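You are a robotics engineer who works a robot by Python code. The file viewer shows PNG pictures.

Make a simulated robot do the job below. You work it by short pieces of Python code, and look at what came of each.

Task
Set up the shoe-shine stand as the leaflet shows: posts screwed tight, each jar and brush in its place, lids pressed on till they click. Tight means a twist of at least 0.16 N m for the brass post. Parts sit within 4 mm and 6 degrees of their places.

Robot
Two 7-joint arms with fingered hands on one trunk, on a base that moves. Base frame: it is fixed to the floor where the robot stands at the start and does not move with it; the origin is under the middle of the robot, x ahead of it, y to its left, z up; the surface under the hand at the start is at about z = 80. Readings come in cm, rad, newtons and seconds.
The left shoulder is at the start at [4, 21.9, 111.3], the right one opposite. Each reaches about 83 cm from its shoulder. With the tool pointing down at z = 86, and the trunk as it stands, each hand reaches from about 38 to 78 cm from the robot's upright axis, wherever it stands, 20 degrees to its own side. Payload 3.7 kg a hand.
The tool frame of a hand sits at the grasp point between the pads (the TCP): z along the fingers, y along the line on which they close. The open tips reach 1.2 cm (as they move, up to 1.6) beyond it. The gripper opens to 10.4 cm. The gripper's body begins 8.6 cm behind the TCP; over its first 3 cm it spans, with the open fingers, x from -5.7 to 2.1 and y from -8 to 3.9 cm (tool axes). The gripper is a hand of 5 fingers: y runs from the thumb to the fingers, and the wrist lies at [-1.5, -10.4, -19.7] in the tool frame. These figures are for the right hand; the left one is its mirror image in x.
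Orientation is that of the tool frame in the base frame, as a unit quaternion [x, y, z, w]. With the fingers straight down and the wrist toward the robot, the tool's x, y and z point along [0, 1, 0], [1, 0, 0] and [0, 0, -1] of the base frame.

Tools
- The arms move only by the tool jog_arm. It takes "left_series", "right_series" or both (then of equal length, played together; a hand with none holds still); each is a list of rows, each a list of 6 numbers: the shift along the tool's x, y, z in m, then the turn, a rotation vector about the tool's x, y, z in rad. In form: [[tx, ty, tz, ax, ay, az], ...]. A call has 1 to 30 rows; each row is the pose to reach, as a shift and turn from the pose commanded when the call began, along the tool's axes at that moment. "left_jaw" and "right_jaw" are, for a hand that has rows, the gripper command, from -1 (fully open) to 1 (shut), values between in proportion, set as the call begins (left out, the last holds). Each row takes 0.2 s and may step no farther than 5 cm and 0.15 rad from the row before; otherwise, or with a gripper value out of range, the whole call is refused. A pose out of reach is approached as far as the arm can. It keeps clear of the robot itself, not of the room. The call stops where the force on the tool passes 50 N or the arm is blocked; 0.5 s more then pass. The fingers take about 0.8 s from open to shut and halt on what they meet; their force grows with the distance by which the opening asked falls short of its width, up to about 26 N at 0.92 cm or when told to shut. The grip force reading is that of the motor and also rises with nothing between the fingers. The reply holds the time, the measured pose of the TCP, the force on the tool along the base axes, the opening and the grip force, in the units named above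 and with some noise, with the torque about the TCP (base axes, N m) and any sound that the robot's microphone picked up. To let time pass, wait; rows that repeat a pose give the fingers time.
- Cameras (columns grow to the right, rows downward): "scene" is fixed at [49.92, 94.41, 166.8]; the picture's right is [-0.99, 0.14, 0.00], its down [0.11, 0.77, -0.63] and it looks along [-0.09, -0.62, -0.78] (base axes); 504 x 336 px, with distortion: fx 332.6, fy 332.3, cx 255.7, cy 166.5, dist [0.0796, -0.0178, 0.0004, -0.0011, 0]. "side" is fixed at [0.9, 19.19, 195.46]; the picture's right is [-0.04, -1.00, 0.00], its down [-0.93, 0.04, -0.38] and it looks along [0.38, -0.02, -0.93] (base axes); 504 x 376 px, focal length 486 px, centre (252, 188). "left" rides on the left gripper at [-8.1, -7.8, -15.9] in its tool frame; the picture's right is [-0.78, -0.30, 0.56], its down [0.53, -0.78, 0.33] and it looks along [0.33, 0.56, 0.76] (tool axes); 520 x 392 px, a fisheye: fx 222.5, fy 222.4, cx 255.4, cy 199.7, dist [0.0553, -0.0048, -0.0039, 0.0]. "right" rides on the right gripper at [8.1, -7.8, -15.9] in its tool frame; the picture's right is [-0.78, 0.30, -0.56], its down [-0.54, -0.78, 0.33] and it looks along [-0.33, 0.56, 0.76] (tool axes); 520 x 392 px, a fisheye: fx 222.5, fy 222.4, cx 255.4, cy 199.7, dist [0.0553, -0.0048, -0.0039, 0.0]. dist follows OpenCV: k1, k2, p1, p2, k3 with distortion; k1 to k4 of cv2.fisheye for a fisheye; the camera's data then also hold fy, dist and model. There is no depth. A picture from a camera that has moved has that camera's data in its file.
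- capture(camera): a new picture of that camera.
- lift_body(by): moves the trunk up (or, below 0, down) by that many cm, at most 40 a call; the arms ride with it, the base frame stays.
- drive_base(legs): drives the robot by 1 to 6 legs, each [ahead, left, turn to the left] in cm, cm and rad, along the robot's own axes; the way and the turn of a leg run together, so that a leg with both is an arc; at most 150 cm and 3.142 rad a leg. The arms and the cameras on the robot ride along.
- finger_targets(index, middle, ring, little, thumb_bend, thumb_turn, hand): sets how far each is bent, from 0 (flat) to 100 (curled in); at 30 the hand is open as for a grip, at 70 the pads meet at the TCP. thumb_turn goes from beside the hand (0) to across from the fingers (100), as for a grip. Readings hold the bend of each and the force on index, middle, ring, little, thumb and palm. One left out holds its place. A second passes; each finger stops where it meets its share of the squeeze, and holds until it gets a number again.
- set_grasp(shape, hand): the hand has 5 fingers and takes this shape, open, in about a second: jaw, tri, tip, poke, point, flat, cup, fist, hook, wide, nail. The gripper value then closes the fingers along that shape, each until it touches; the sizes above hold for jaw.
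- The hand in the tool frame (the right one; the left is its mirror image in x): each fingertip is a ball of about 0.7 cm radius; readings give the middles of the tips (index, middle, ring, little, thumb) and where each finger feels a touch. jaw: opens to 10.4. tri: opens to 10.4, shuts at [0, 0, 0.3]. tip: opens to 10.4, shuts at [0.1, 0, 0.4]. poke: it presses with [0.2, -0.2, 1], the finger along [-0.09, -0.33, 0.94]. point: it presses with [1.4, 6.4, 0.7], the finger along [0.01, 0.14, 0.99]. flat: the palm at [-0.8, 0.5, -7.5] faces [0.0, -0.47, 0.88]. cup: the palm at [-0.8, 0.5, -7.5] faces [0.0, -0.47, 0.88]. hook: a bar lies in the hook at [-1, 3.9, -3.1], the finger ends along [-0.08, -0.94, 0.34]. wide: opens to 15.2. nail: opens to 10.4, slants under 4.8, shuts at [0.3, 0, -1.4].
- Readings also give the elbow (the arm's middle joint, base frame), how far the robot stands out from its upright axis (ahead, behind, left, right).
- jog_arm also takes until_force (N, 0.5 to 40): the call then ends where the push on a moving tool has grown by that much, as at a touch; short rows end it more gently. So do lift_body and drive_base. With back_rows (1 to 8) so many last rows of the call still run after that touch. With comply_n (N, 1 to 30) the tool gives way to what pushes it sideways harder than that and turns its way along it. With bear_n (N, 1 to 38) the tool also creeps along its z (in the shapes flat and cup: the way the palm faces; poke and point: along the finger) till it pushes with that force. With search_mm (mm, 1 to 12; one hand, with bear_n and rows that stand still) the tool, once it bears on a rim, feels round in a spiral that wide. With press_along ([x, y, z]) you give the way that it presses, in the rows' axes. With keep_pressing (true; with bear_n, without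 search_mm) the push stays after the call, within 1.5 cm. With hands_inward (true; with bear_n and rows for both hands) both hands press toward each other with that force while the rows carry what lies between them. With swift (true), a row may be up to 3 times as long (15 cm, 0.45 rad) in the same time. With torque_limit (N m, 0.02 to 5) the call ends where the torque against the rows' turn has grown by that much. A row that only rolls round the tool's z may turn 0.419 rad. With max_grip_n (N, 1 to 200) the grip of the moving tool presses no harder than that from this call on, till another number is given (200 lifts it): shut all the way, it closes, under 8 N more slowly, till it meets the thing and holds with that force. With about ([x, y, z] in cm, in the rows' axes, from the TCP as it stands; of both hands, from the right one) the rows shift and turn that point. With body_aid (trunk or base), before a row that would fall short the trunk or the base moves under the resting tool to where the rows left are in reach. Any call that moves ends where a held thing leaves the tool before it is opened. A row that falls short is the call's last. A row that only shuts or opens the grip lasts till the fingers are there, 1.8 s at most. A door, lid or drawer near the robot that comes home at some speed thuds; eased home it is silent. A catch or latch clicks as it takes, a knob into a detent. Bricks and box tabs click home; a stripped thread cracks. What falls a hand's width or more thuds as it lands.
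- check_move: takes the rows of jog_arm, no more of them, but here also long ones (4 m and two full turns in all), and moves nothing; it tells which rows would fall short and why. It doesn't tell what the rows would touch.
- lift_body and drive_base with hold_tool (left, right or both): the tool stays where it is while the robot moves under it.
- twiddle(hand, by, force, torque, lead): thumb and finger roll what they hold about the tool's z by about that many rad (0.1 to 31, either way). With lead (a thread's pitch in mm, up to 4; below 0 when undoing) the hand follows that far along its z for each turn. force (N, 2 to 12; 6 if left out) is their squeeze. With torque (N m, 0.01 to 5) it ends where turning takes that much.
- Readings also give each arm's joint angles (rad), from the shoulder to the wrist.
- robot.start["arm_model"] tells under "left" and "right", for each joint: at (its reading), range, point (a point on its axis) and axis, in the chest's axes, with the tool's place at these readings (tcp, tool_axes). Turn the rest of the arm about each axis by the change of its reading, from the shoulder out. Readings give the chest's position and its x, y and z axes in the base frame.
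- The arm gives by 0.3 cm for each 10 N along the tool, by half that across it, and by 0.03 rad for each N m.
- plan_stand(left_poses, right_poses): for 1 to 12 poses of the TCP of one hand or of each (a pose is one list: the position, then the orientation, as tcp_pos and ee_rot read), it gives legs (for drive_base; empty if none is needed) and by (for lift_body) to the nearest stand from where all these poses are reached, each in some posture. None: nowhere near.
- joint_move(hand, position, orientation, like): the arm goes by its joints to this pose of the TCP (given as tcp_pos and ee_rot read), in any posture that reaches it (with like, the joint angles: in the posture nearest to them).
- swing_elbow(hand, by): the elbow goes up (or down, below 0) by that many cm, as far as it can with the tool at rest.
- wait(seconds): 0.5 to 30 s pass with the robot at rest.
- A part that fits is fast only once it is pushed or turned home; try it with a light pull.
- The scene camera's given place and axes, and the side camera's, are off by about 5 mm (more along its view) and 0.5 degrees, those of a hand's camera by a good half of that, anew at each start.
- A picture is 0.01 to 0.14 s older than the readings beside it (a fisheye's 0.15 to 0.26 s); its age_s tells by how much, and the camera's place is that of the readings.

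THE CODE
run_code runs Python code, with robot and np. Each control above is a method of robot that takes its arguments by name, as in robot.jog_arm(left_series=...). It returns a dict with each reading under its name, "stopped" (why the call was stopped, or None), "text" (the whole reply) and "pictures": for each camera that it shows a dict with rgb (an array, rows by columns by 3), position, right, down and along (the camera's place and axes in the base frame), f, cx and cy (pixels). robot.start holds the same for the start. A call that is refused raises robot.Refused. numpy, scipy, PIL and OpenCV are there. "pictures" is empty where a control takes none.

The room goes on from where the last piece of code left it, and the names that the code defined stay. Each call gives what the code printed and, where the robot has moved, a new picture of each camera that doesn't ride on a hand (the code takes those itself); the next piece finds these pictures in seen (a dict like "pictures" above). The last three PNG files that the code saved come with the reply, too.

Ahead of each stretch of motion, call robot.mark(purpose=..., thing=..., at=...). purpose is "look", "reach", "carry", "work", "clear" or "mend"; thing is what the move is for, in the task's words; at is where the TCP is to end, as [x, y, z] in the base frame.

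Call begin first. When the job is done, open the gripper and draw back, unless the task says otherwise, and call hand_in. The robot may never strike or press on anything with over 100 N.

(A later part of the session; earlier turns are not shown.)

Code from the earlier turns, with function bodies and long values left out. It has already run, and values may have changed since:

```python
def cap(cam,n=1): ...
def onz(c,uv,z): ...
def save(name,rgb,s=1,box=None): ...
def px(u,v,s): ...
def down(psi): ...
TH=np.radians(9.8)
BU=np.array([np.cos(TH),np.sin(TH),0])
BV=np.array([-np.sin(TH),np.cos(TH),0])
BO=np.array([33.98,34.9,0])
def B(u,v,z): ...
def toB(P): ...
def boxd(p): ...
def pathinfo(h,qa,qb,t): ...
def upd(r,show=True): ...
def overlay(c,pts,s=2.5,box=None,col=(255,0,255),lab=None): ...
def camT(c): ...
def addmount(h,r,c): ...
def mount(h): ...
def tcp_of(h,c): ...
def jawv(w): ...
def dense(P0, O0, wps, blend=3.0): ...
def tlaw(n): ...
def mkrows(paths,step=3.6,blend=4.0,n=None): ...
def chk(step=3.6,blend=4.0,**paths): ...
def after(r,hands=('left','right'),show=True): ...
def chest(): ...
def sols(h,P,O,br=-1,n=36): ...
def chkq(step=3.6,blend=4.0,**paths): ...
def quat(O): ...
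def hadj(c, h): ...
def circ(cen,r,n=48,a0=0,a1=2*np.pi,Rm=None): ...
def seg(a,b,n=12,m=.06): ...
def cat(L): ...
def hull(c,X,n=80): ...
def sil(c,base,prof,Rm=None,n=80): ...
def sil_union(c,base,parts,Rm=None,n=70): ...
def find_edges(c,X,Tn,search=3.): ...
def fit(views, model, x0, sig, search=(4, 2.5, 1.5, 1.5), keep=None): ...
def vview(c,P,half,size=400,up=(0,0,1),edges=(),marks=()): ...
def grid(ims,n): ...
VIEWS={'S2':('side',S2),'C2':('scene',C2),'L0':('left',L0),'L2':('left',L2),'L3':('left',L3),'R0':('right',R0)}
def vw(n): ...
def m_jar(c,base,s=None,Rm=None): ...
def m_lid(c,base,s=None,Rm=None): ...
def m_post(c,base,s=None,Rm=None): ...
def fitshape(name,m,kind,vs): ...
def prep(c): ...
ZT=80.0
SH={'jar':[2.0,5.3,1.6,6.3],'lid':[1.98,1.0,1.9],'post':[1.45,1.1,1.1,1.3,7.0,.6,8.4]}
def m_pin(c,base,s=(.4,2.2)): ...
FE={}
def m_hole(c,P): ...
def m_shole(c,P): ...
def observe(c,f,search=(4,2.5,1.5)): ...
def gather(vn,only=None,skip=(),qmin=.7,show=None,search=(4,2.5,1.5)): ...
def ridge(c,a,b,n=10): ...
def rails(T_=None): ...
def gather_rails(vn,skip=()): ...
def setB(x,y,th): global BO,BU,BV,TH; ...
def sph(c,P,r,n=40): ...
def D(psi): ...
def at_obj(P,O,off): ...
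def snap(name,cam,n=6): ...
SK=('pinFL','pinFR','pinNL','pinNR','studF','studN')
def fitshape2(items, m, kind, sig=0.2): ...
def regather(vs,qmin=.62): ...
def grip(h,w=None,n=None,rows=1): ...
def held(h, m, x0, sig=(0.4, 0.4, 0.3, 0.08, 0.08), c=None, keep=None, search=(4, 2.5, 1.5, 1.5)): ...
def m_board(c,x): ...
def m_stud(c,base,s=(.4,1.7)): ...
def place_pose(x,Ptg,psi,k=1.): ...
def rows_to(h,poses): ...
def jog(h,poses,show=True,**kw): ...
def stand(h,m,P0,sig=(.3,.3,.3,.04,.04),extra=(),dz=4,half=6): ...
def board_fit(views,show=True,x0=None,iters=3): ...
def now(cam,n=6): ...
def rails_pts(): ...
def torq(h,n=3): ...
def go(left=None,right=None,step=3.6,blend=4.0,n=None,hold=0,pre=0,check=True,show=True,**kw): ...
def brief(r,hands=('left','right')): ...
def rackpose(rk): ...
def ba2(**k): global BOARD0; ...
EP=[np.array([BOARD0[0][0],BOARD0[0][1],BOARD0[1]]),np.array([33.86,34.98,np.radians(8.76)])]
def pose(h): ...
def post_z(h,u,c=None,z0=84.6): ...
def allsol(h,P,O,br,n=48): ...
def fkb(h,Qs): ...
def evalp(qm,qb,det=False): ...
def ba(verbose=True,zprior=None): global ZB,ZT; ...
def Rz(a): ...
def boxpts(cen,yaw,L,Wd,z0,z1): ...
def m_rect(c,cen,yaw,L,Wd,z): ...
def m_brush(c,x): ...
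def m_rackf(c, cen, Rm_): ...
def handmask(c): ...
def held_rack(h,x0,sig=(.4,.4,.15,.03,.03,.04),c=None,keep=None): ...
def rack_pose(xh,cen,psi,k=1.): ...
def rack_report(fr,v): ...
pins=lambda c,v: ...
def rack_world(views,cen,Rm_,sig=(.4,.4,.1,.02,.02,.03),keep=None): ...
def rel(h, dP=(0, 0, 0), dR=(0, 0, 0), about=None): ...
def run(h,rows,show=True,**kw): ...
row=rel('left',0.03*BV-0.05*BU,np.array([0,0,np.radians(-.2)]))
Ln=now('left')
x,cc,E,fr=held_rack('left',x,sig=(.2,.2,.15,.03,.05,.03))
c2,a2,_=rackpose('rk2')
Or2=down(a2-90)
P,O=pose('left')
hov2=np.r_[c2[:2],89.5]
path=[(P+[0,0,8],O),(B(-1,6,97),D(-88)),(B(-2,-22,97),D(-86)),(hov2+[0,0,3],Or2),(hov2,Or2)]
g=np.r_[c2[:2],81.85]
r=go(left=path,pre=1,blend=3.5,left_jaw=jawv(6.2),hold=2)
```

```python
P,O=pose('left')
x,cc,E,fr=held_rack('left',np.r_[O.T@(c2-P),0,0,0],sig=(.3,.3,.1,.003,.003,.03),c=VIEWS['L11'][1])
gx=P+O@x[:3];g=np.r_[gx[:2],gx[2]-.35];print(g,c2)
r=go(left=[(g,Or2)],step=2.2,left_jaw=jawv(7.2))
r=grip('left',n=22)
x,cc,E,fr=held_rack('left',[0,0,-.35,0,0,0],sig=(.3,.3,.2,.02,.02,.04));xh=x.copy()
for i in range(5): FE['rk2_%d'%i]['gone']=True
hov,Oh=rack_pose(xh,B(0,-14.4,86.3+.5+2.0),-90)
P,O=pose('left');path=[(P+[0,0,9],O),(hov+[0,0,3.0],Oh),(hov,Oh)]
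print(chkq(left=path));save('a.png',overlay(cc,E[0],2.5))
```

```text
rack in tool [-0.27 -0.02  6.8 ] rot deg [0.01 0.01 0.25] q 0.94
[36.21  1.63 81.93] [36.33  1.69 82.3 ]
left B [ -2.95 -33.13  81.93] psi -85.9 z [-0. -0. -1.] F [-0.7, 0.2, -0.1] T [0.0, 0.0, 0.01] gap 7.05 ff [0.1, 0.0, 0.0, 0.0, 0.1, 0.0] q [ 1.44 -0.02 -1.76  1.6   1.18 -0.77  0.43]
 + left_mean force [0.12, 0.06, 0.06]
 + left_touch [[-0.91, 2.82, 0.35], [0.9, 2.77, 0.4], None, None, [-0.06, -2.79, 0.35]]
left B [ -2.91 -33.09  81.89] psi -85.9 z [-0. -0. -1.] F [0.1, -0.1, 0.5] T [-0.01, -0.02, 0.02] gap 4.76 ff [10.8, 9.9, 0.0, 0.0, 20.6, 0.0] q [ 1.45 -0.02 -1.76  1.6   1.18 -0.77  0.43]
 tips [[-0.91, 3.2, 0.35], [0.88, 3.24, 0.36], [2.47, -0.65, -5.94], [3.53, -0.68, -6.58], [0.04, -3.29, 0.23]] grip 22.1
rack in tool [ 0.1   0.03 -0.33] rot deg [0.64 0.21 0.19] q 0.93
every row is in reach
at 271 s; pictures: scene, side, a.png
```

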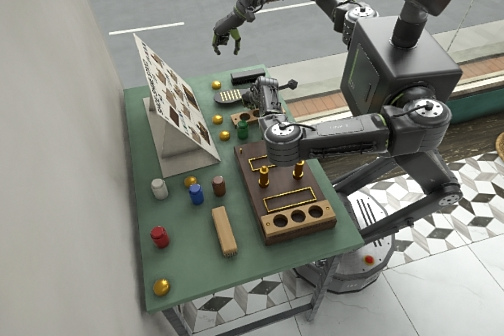

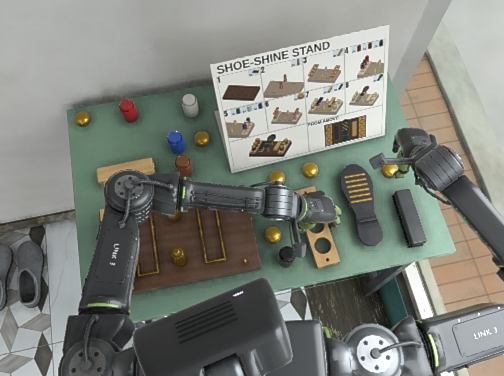

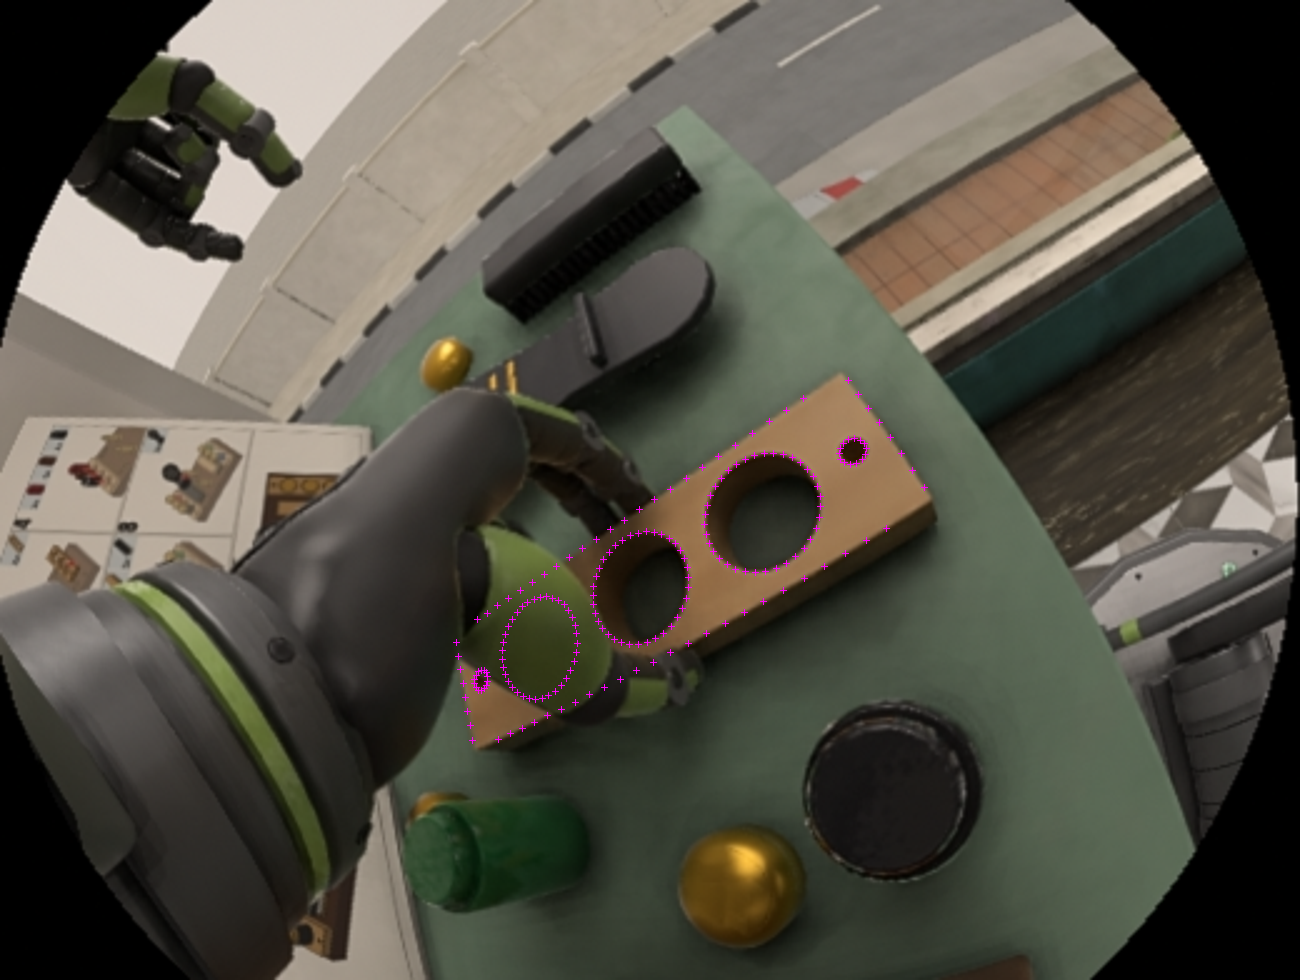

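```python
ZB=84.28
path=[(P+[0,0,9.5],O),(hov+[0,0,3.0],Oh),(hov,Oh)]
robot.mark(purpose='carry',thing='right jar rack to its pins',at=hov.tolist())
r=go(left=path,step=3.2,blend=3,hold=2);print(r['left_elbow'])
def rack_report(fr,v=0):
    a=[toB(fr[0]+fr[1]@[s,0,-2.0]) for s in(-8.77,8.77)];print('  holes at bottom',*a);return np.array(a)
Ln=now('left');board_fit([Ln]);x,cc,E,fr=held_rack('left',xh,sig=(.3,.3,.15,.03,.03,.04));hA=rack_report(fr)
save('a.png',overlay(cc,np.vstack([E[0],rails_pts(),pins(cc,-14.4)[0]]),2.5))
Sn,Cn=now('side',8),now('scene',8);board_fit([Sn,Cn]);f2=rack_world([Sn,Cn],*fr);hB=rack_report(f2)
save('b.png',np.hstack([vview(c,f2[0],12,700,edges=[m_rackf(c,*f2),pins(c,-14.4)]) for c in(Sn,Cn)]))
```

```text
+ left_mean force [-0.22, -0.36, -1.29]
 + left_touch [[-0.91, 2.85, 0.41], [0.75, 2.86, 0.32], None, None, [0.0, -2.76, 0.25]]
left B [ -0.12 -14.4   88.51] psi -89.9 z [-0.01 -0.01 -1.  ] F [0.8, -0.4, -1.1] T [-0.03, 0.0, -0.02] gap 4.73 ff [10.6, 10.1, 0.0, 0.1, 20.8, 0.0] q [ 1.53  0.61 -1.65  2.08  1.44 -0.84  0.08]
[31.28, 60.5, 110.46]
board [33.89 34.95] 9.09 deg n 36 med res 0.09
rack in tool [ 0.09  0.03 -0.3 ] rot deg [0.63 0.04 0.22] q 0.94
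  holes at bottom [ -8.78 -14.44  86.85] [  8.76 -14.53  86.82]
board [33.94 34.91] 8.91 deg n 67 med res 0.08
shift [ 0.08 -0.01 -0.01] [-0.05  0.15 -0.23] q 0.61
  holes at bottom [ -8.7  -14.41  86.86] [  8.84 -14.52  86.78]
at 274 s; pictures: scene, side, a.png, b.png
```

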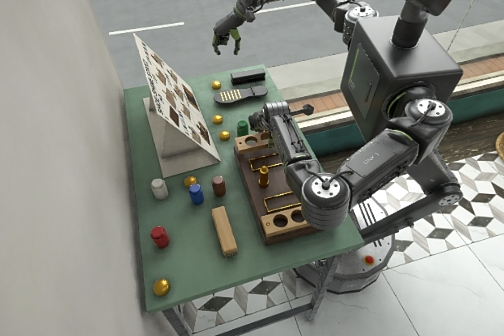

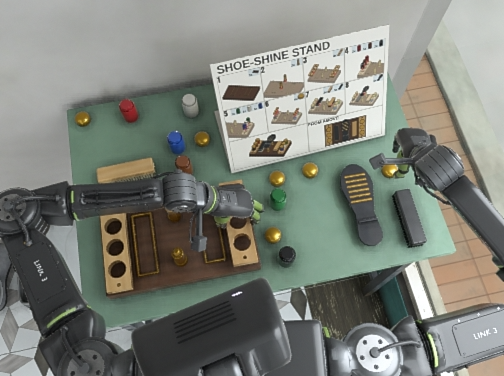

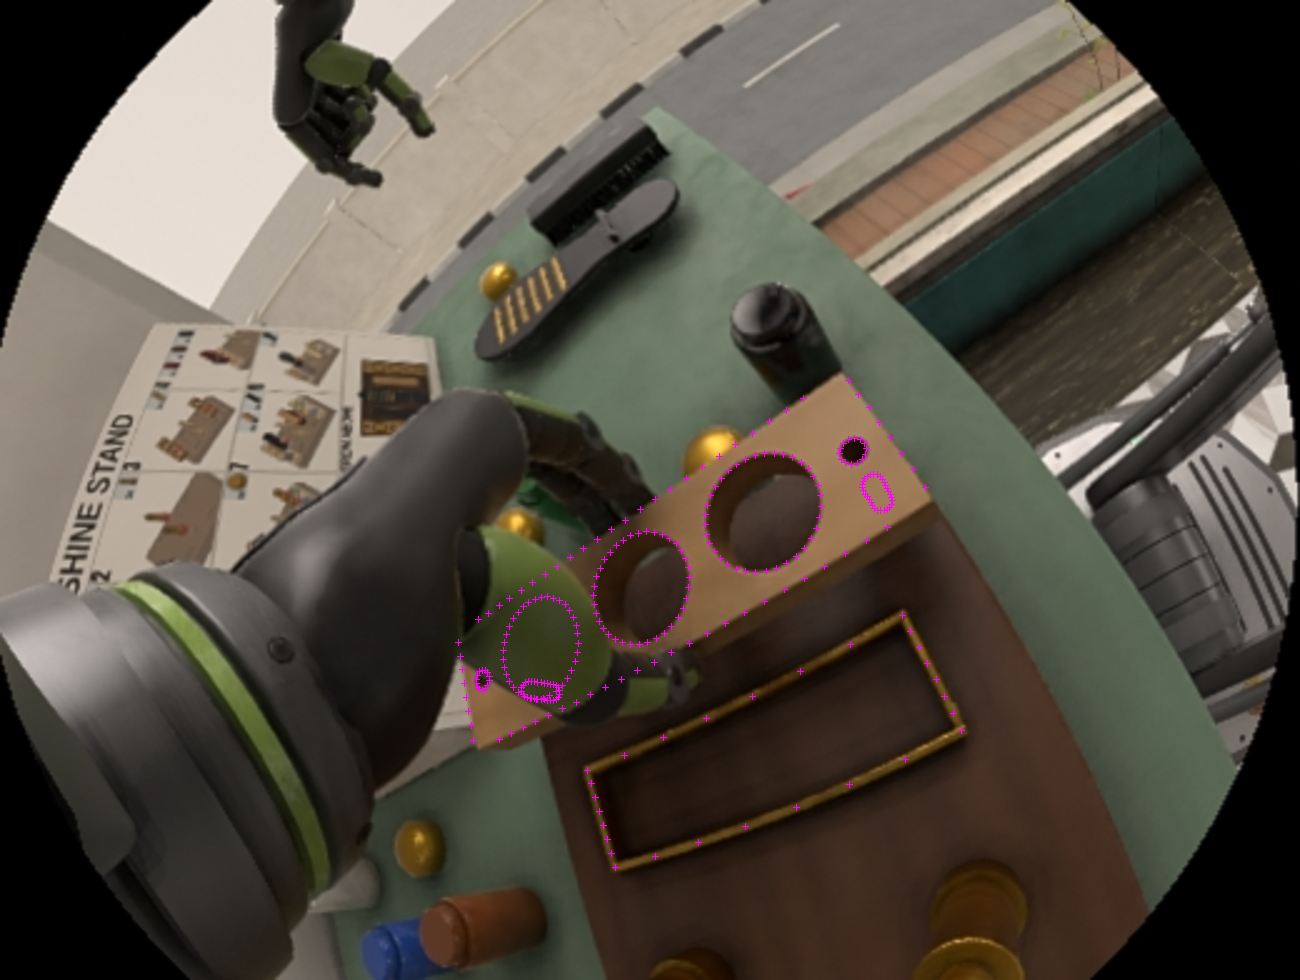

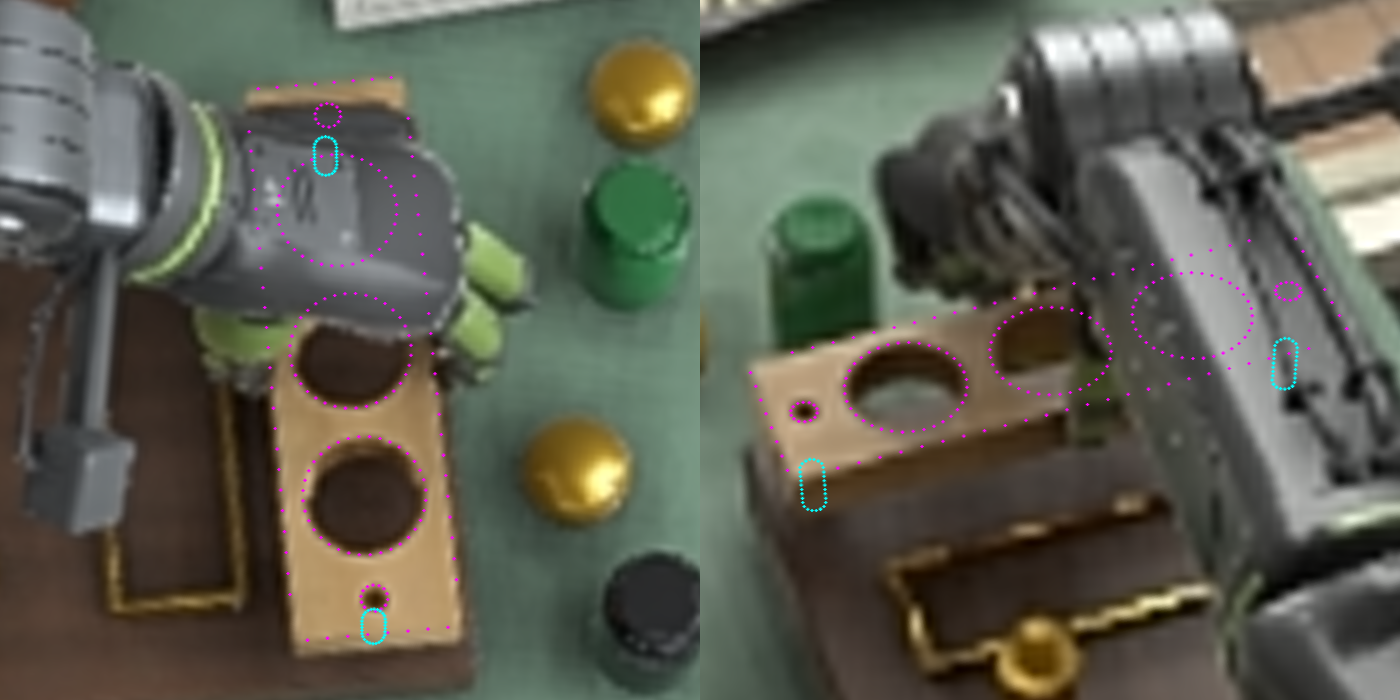

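```python
row=rel('left',0.075*BV-0.03*BU+[0,0,-.25],np.array([0,0,np.radians(.33)]))
robot.mark(purpose='carry',thing='right jar rack onto its pins',at=(pose('left')[0]-[0,0,2.55]).tolist())
r=run('left',[row]*13,bear_n=4)
Ln=now('left');board_fit([Ln]);x,cc,E,fr=held_rack('left',x,sig=(.2,.2,.15,.03,.05,.03));hA=rack_report(fr)
if hA[:,2].max()<85.4:
    robot.mark(purpose='work',thing='right jar rack: press home',at=(pose('left')[0]-[0,0,hA[:,2].mean()-ZB]).tolist())
    r=run('left',[[0]*6]*6,bear_n=10)
    Ln=now('left');board_fit([Ln]);x,cc,E,fr=held_rack('left',x,sig=(.2,.2,.15,.03,.05,.03));hA=rack_report(fr)
save('a.png',overlay(cc,np.vstack([E[0],rails_pts()]),2.5))
```

```text
+ left_mean force [0.16, 0.12, -0.91]
 + left_touch [[-0.9, 2.84, 0.36], [0.81, 2.88, 0.42], None, None, [0.01, -2.76, 0.24]]
left B [ -0.21 -14.34  86.08] psi -89.4 z [-0.01 -0.01 -1.  ] F [-0.8, -0.3, 0.0] T [-0.01, -0.03, -0.01] gap 4.69 ff [10.9, 10.2, 0.1, 0.0, 21.0, 0.0] q [ 1.48  0.6  -1.68  2.07  1.37 -0.81  0.1 ]
board [33.81 34.95] 9.04 deg n 36 med res 0.18
rack in tool [ 0.09  0.01 -0.31] rot deg [ 0.61 -0.37  0.43] q 0.92
  holes at bottom [ -8.78 -14.38  84.43] [  8.75 -14.4   84.24]
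 + left_mean force [-0.78, 1.71, 7.52]
 + left_touch [[-0.88, 2.77, 0.33], [0.81, 2.81, 0.46], None, None, [-0.11, -2.77, 0.26]]
left B [ -0.11 -14.47  85.83] psi -89.9 z [ 0.   -0.01 -1.  ] F [-0.3, 1.2, 8.7] T [0.14, 0.05, -0.05] gap 4.69 ff [10.8, 10.2, 0.1, 0.1, 22.9, 0.0] q [ 1.47  0.6  -1.68  2.07  1.36 -0.81  0.09]
board [33.87 35.01] 9.04 deg n 35 med res 0.25
rack in tool [ 0.07 -0.   -0.37] rot deg [ 1.12 -0.11  0.67] q 0.94
  holes at bottom [ -8.79 -14.36  83.99] [  8.75 -14.49  83.93]
at 279 s; pictures: scene, side, a.png
```

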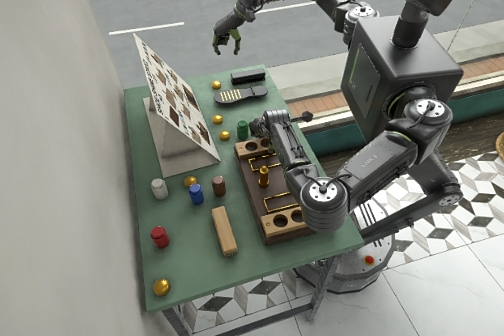

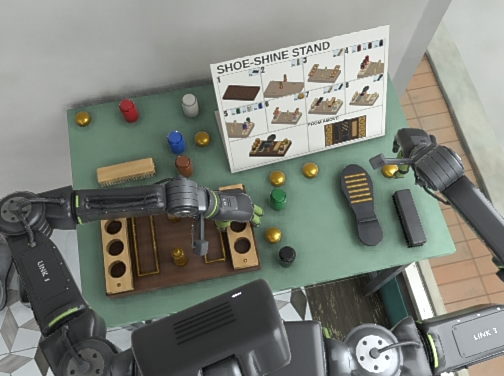

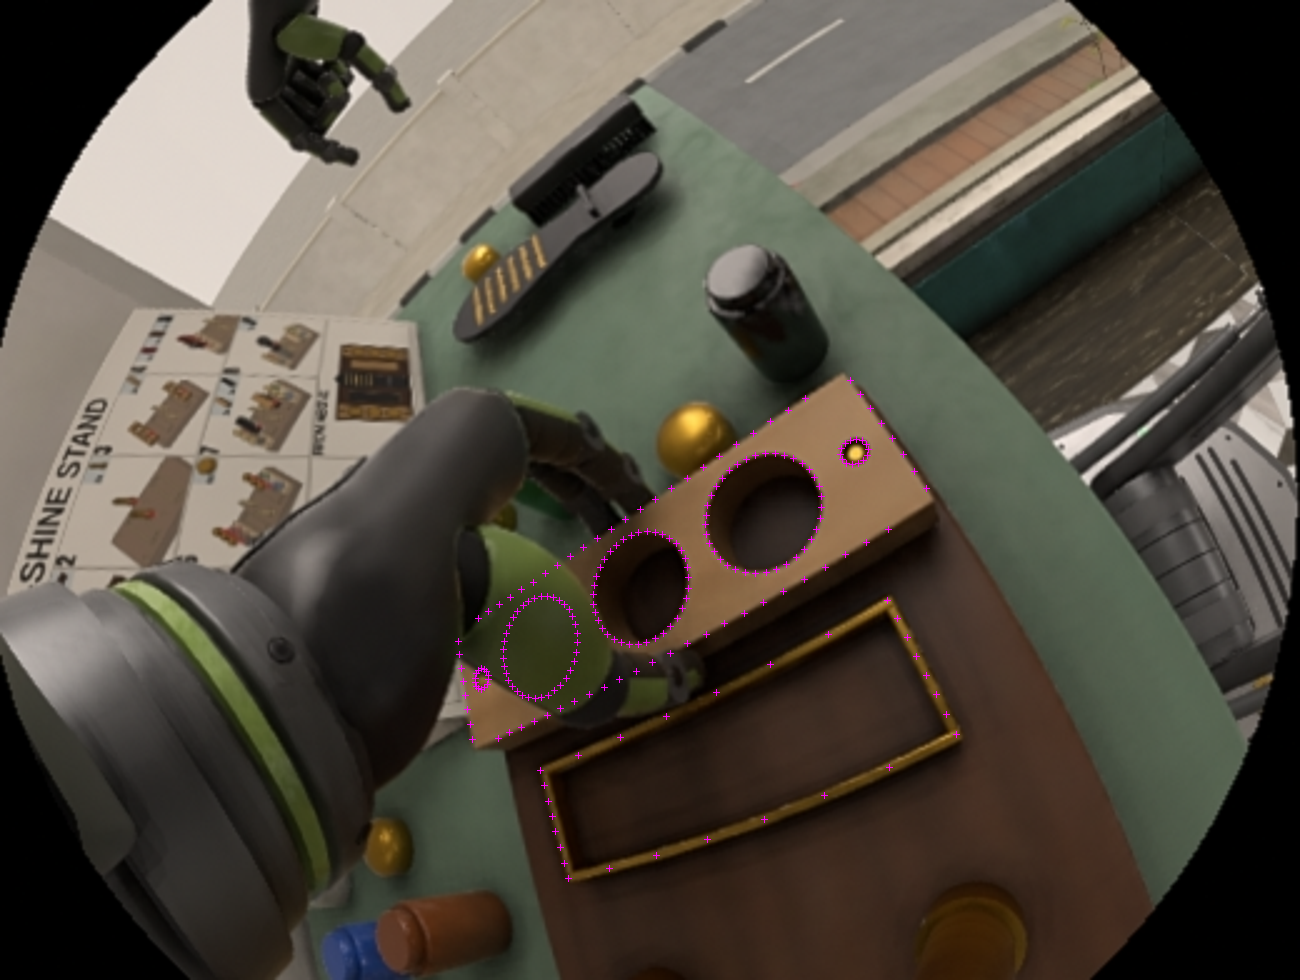

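```python
setB(*EP[-1]);ZB=84.2
print([toB(onz(vw('L2'),px(*p,2.5),0)) for p in[(400,880),(560,762),(830,538)]])
print([toB(onz(vw('R8'),px(*p,2.5),0)) for p in[(538,60),(551,280)]])
print([toB(onz(vw('S9'),px(*p,3),0)) for p in[(20,690),(200,662)]])
for n in['red','brown','black','green','white','blue']+['lid%d'%i for i in range(1,7)]: print(n,toB(FE[n]['P']),end='; ')
P,O=pose('left');J=FE['red']['P'];Oj=D(-12);hov=J+[0,0,11]-1.5*BU
path=[(P+[0,0,10],O),(B(12,-6,98),D(-60)),(hov+[0,0,3]-3*BU,Oj),(hov,Oj)]
print(chkq(left=path+[(J+[0,0,4.5],Oj)]))
```

```text
[array([ 33.69, 218.34,   0.  ]), array([ 39.84, 125.64,   0.  ]), array([44.26, 32.55,  0.  ])]
[array([ 44.43, 240.48,   0.  ]), array([ 44.33, 107.44,   0.  ])]
[array([44.5 , 78.41,  0.  ]), array([43.71, 53.51,  0.  ])]
red [37.65  8.11 80.45]; brown [18.65 -3.93 80.45]; black [ -9.18 -24.21  80.45]; green [  5.29 -25.28  80.45]; white [36.05 -8.11 80.45]; blue [25.78 -2.95 80.45]; lid1 [39.11 20.98 80.45]; lid2 [26.82 -9.6  80.45]; lid3 [ 11.74 -26.67  80.45]; lid4 [ 12.34 -35.45  80.45]; lid5 [ -2.73 -22.44  80.45]; lid6 [  8.24 -55.54  80.45]; every row is in reach
at 279 s; pictures: scene, side
```

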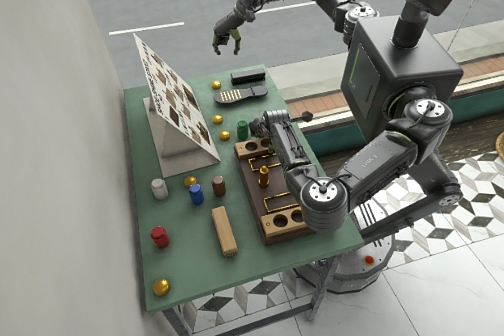

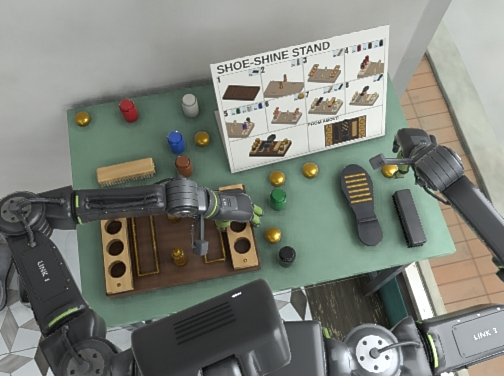

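```python
Oj=D(-8);hov=J+[0,0,10.5]-1.0*BU
path=[(P+[0,0,10],O),(B(12,-5,98),D(-60)),(hov+[0,0,3]-3*BU,Oj),(hov,Oj)]
robot.mark(purpose='reach',thing='red jar',at=(J+[0,0,4.5]).tolist())
r=go(left=path,pre=1,blend=3.5,left_jaw=jawv(6.1),hold=1);print(r['left_elbow'])
def locate(h,name,m=None,show=None):
    f=FE[name];raw=prep(cap(h,5));c=hadj(raw,h);P,O=tcp_of(h,raw)
    x,q=fit([c],lambda c,x:f['m'](c,np.r_[x,f['P'][2]]),f['P'][:2],[.6,.6],(4,2.5,1.5))
    X=np.r_[x,f['P'][2]];t=O.T@(X-P);print(name,'off',X-f['P'],'q %.2f'%q,'in tool',t)
    if show: save(show,vview(c,X+[0,0,f['dz']],8,800,edges=[f['m'](c,X)]))
    return X,q
X,q=locate('left','red',show='a.png')
Sn,Cn=now('side',8),now('scene',8);board_fit([Sn,Cn])
RK={}
for nm,v in(('L',14.4),('R',-14.4)):
    f2=rack_world([Sn,Cn],B(0,v,86.2),Rz(TH),sig=(.3,.3,.3,.02,.02,.02));print(nm,toB(f2[0]));rack_report(f2)
```

```text
left B [36.56  8.16 90.52] psi -8.0 z [-0.01  0.   -1.  ] F [0.0, -0.9, 0.1] T [-0.02, -0.01, 0.0] gap 6.31 ff [0.1, 0.0, 0.1, 0.1, 0.0, 0.0] q [ 1.59  0.62 -1.65  1.06  1.28 -0.95  0.57]
[31.11, 60.75, 112.17]
red off [-0.06 -0.19  0.  ] q 0.75 in tool [-0.1   1.13 10.17]
board [33.95 34.91] 8.95 deg n 85 med res 0.06
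shift [ 0.09 -0.03  0.07] [-0.24  0.03 -0.2 ] q 0.67
L [ 0.08 14.36 86.27]
  holes at bottom [-8.69 14.38 84.28] [ 8.85 14.32 84.26]
shift [-0.03  0.03  0.07] [0.33 0.08 0.12] q 0.94
R [ -0.03 -14.37  86.27]
  holes at bottom [ -8.8  -14.38  84.28] [  8.74 -14.34  84.27]
at 285 s; pictures: scene, side, a.png
```

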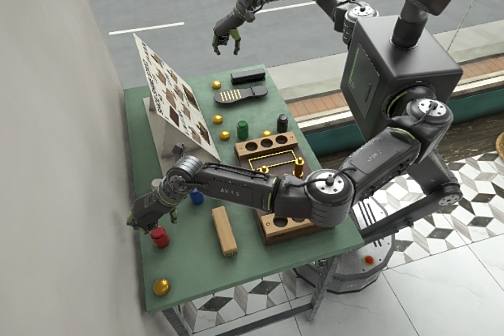

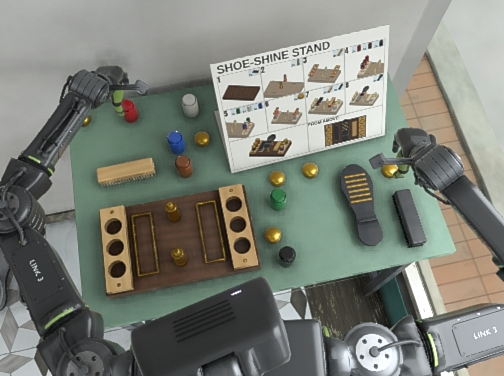

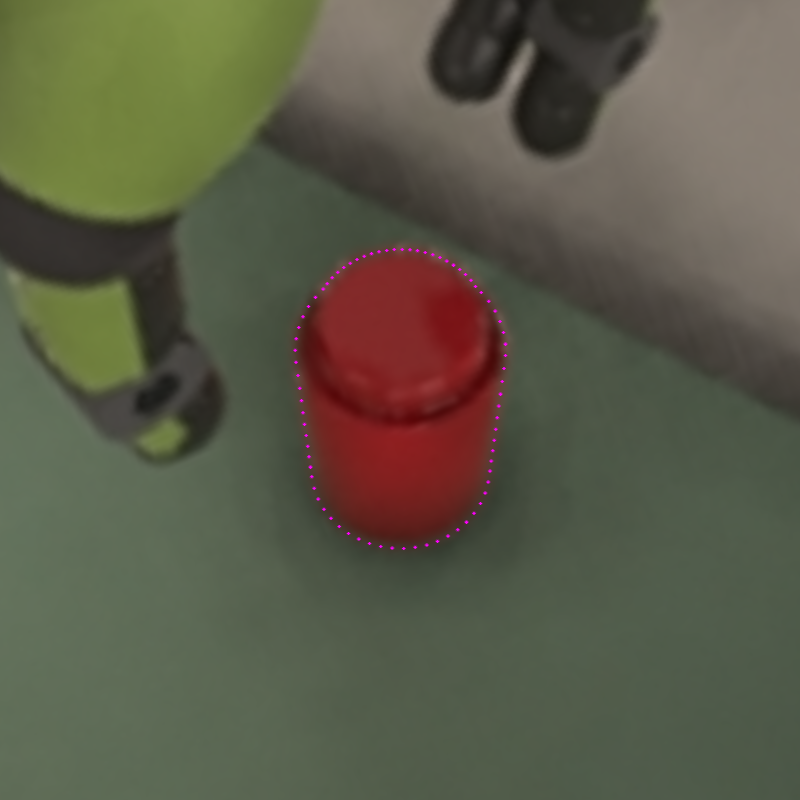

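```python
ZR=86.27;ZB=84.25;EP[-1]=np.array([BO[0],BO[1],TH])
def pick(h,X,O,dz,opening,n,step=2.2,off=(0,0)):
    P,_=pose(h);g=np.r_[X[:2],ZT+dz]-O@[off[0],off[1],0]
    via=np.r_[g[:2],g[2]+.6*(P[2]-g[2])]
    r=go(**{h:[(via,O),(g,O)],h+'_jaw':jawv(opening)},step=step,blend=1.5)
    return grip(h,n=n)
def rack_fit(c,v,show=True):
    cen=B(0,v,ZR);x,q=fit([c],lambda c,x:m_rackf(c,cen+[x[0],x[1],0],Rz(TH+x[2])),[0,0,0],[.3,.3,.01],(3.5,2,1.3,1.2))
    if show: print('rack off',x[:2],'%.2f deg q %.2f'%(np.degrees(x[2]),q))
    return cen+[x[0],x[1],0],Rz(TH+x[2])
def jar_check(h,xh,s,v,png='a.png',m=m_jar):
    raw=prep(cap(h,6));x,cc,E,fr=held(h,m,xh,sig=(.25,.25,.08,.04,.04),c=raw)
    cen,Rm_=rack_fit(cc,v);hole=cen+Rm_@[s,0,0];d=hole-fr[0]
    print('to hole (u,v,z)',np.array([d@BU,d@BV,d[2]]),'axis',fr[1][:,2])
    save(png,vview(cc,fr[0],11,1000,edges=[E,m_rackf(cc,cen,Rm_)]));return x,d,fr
r=pick('left',X,Oj,4.55,5.6,14)
x,cc,E,fr=held('left',m_jar,[0,-.1,pose('left')[0][2]-ZT,0,0],sig=(.4,.4,.05,.05,.05));xh=x.copy();FE['red']['gone']=True
hov,Oh=place_pose(xh,B(5.19,14.38,ZR+.8),-80,0)
P,O=pose('left');path=[(P+[0,0,6.5],O),(B(22,12,93.5),D(-40)),(hov+[0,0,2],Oh),(hov,Oh)]
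robot.mark(purpose='carry',thing='red jar to the left rack, far hole',at=hov.tolist())
r=go(left=path,step=3.4,blend=3,hold=2)
x,d,fr=jar_check('left',xh,5.19,14.38)
```

```text
left B [37.69  7.7  84.97] psi -8.1 z [ 0.  0. -1.] F [0.7, 0.0, -0.1] T [0.02, 0.0, 0.0] gap 5.68 ff [0.0, 0.1, 0.1, 0.0, 0.0, 0.0] q [ 1.48  0.56 -1.65  0.96  1.24 -0.84  0.56]
 + left_mean force [0.03, -0.1, 0.06]
 + left_touch [[-0.67, 1.67, 0.44], [0.86, 1.83, 0.42], None, None, [0.05, -2.0, 0.28]]
left B [37.69  7.72 84.95] psi -8.1 z [ 0.  0. -1.] F [0.5, -0.4, -0.5] T [0.01, -0.03, -0.01] gap 3.3 ff [3.0, 4.1, 0.0, 0.0, 7.3, 0.1] q [ 1.48  0.56 -1.65  0.96  1.24 -0.84  0.56]
 tips [[-0.92, 2.12, 0.46], [0.85, 2.42, 0.4], [2.56, -0.66, -5.65], [3.61, -0.74, -6.44], [0.02, -2.44, 0.34]] grip 9.4
held [ 0.22 -0.17  4.54] tilt deg [-0.07  0.57] q 0.70
 + left_mean force [0.2, -0.25, -1.43]
 + left_touch [[-0.58, 1.61, 0.4], [0.8, 1.89, 0.38], None, None, [0.08, -1.92, 0.29]]
left B [ 5.14 14.11 91.52] psi -79.8 z [-0.   -0.01 -1.  ] F [0.8, 0.0, -0.9] T [0.03, 0.02, -0.01] gap 3.06 ff [6.5, 7.0, 0.0, 0.1, 13.0, 0.0] q [ 1.49  1.46 -1.49  2.06  1.98 -1.06 -0.74]
held [ 0.18 -0.18  4.54] tilt deg [ 1.36 -0.54] q 0.65
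rack off [0.13 0.  ] -0.29 deg q 0.74
to hole (u,v,z) [ 0.06 -0.02 -0.73] axis [ 0.02 -0.01  1.  ]
at 292 s; pictures: scene, side, a.png
```

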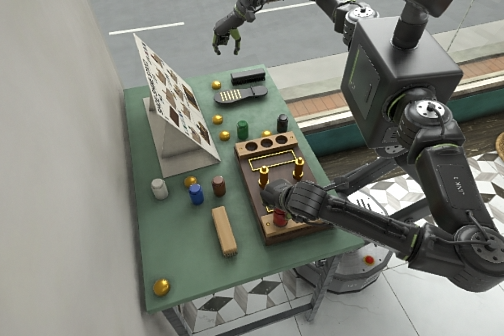

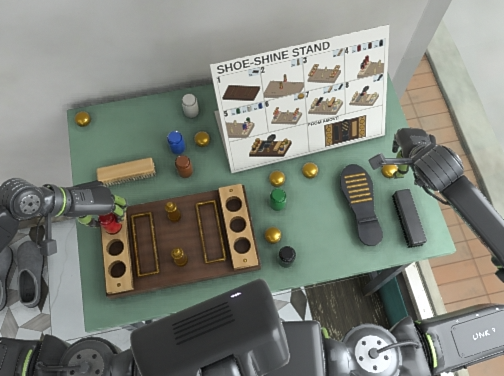

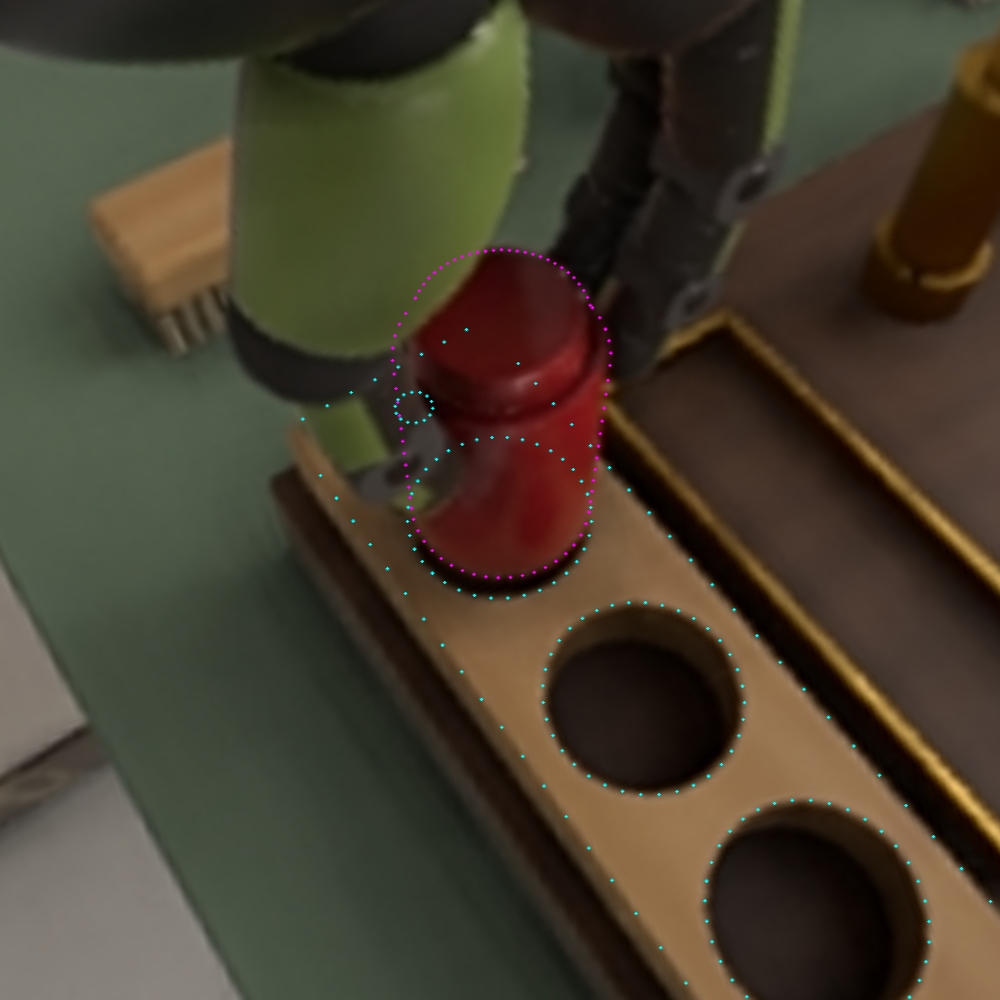

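```python
def lower(h,d,depth,force=4,stepz=.45,dR=(0,0,0)):
    n=int(np.ceil(depth/stepz));dxy=np.r_[d[:2],0];rows=[]
    P,O=pose(h)
    for i in range(n):
        f=min(1,(i+1)/1.);rows.append(np.r_[O.T@(dxy*f-[0,0,depth*(i+.6)/(n-.4)])/100,O.T@np.asarray(dR,float)])
    r=run(h,rows,until_force=force);print(' went down %.2f'%(P[2]-pose(h)[0][2]));return r
robot.mark(purpose='carry',thing='red jar into the far hole',at=(pose('left')[0]-[0,0,2.75]).tolist())
r=lower('left',d,3.2)
x,d,fr=jar_check('left',x,5.19,14.38)
```

```text
STOPPED: stopped in row 4 (left hand): the force on the tool changed by as much as was asked; the commanded pose now lies on the row's line, as far along as the tool got
 + left_touch [[-0.57, 1.62, 0.36], [0.8, 1.95, 0.43], None, None, [0.16, -1.97, 0.23]]
left B [ 5.15 14.16 90.87] psi -79.8 z [-0.   -0.01 -1.  ] F [-0.4, -0.3, -0.1] T [0.01, 0.0, -0.01] gap 3.07 ff [6.2, 7.9, 0.0, 0.0, 13.7, 0.0] q [ 1.47  1.45 -1.5   2.06  1.98 -1.05 -0.75]
 went down 0.59
held [ 0.05 -0.42  4.53] tilt deg [ 3.98 -2.41] q 0.53
rack off [-0.1   0.09] -0.11 deg q 0.77
to hole (u,v,z) [ 0.11 -0.26 -0.22] axis [ 0.07 -0.04  1.  ]
at 293 s; pictures: scene, side, a.png
```

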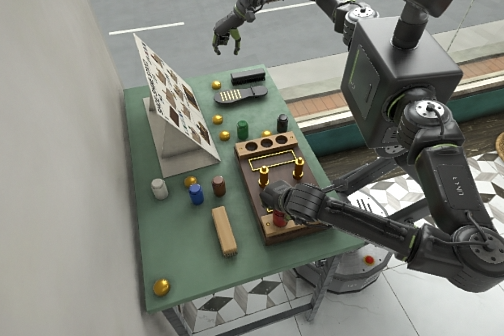

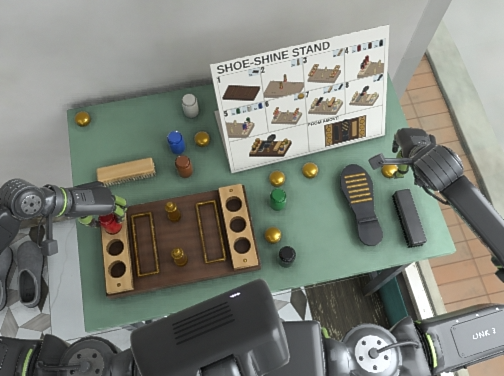

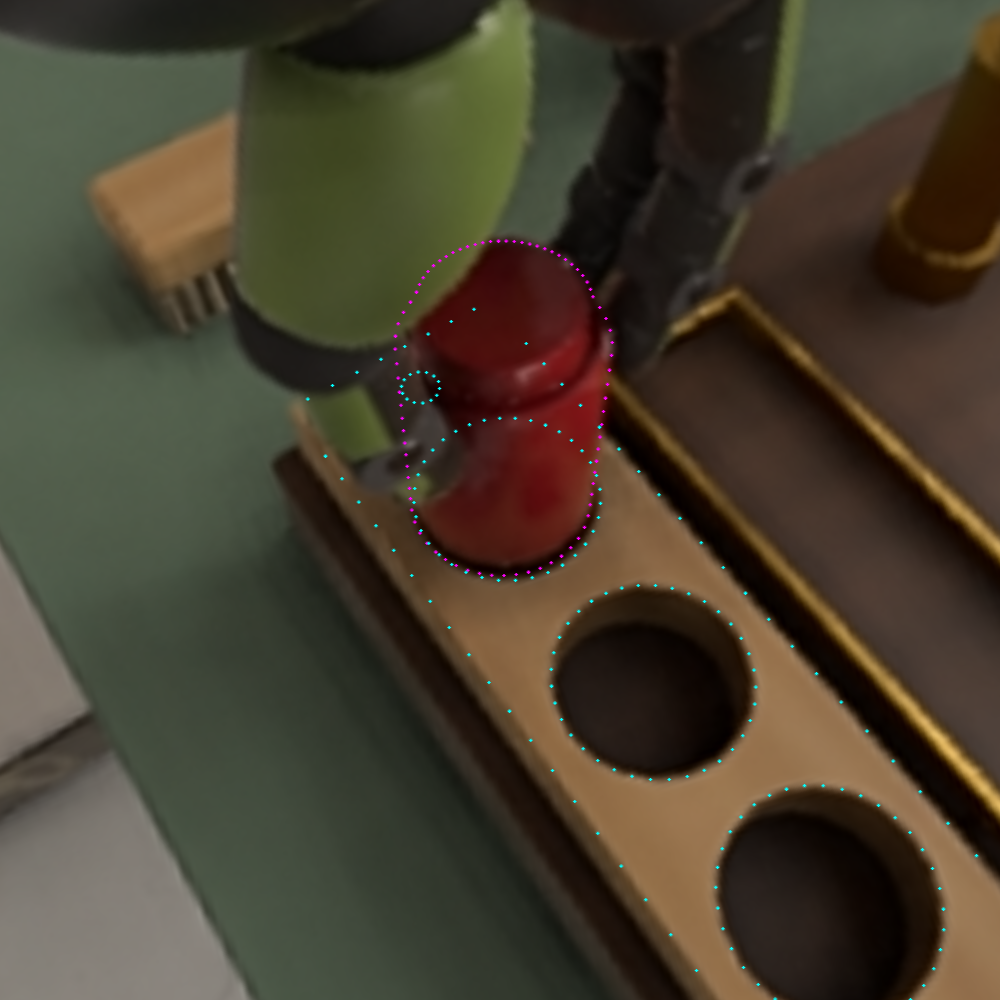

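```python
rawL=prep(cap('left',10));cc=hadj(rawL,'left');Sn=now('side',10);Cn=now('scene',10)
hole=B(5.19,14.38,ZR)
save('a.png',np.hstack([np.clip(vview(c,hole+[0,0,1.5],4.5,700)*1.4,0,255) for c in(cc,Sn,Cn)]))
# refine the jar's shape on the closest free view
def m_jar2(c,base,s=None,Rm=None,top=True):
    r,h1,rn,h2,rb,rt=SH['jar2'] if s is None else s;Rm=np.eye(3) if Rm is None else Rm
    a=np.linspace(0,np.pi/2,4)
    E=sil_union(c,base,[[(r-rb+rb*np.sin(t),rb-rb*np.cos(t)) for t in a]+[(r,h1-.12),(r-.12,h1)],[(rn,h1),(rn,h2-rt),(rn-rt,h2)]],Rm)
    return E
SH['jar2']=[1.96,5.34,1.56,6.24,.15,.12]
ims=[]
for v,f in(('L10','blue'),('L10','white'),('L11','green'),('L9','brown')):
    c=vw(v);x_,q=fit([c],lambda c,x:m_jar2(c,np.r_[x[:2],ZT],x[2:]),np.r_[FE[f]['P'][:2],SH['jar2']],[.4,.4,.1,.2,.1,.2,.1,.05],(3,2,1.5,1.2));print(v,f,x_[2:],q)
    ims.append(np.clip(vview(c,np.r_[x_[:2],ZT+3],4.2,700,edges=[m_jar2(c,np.r_[x_[:2],ZT],x_[2:])])*1.3,0,255))
save('b.png',grid(ims,2))
```

```text
L10 blue [1.95 5.34 1.52 6.23 0.15 0.12] 0.9506172839506173
L10 white [1.98 5.33 1.57 6.18 0.14 0.13] 0.9887640449438202
L11 green [1.97 5.31 1.54 6.27 0.15 0.12] 0.8902439024390244
L9 brown [1.96 5.39 1.58 6.29 0.13 0.12] 0.8666666666666667
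at 293 s; pictures: b.png
```

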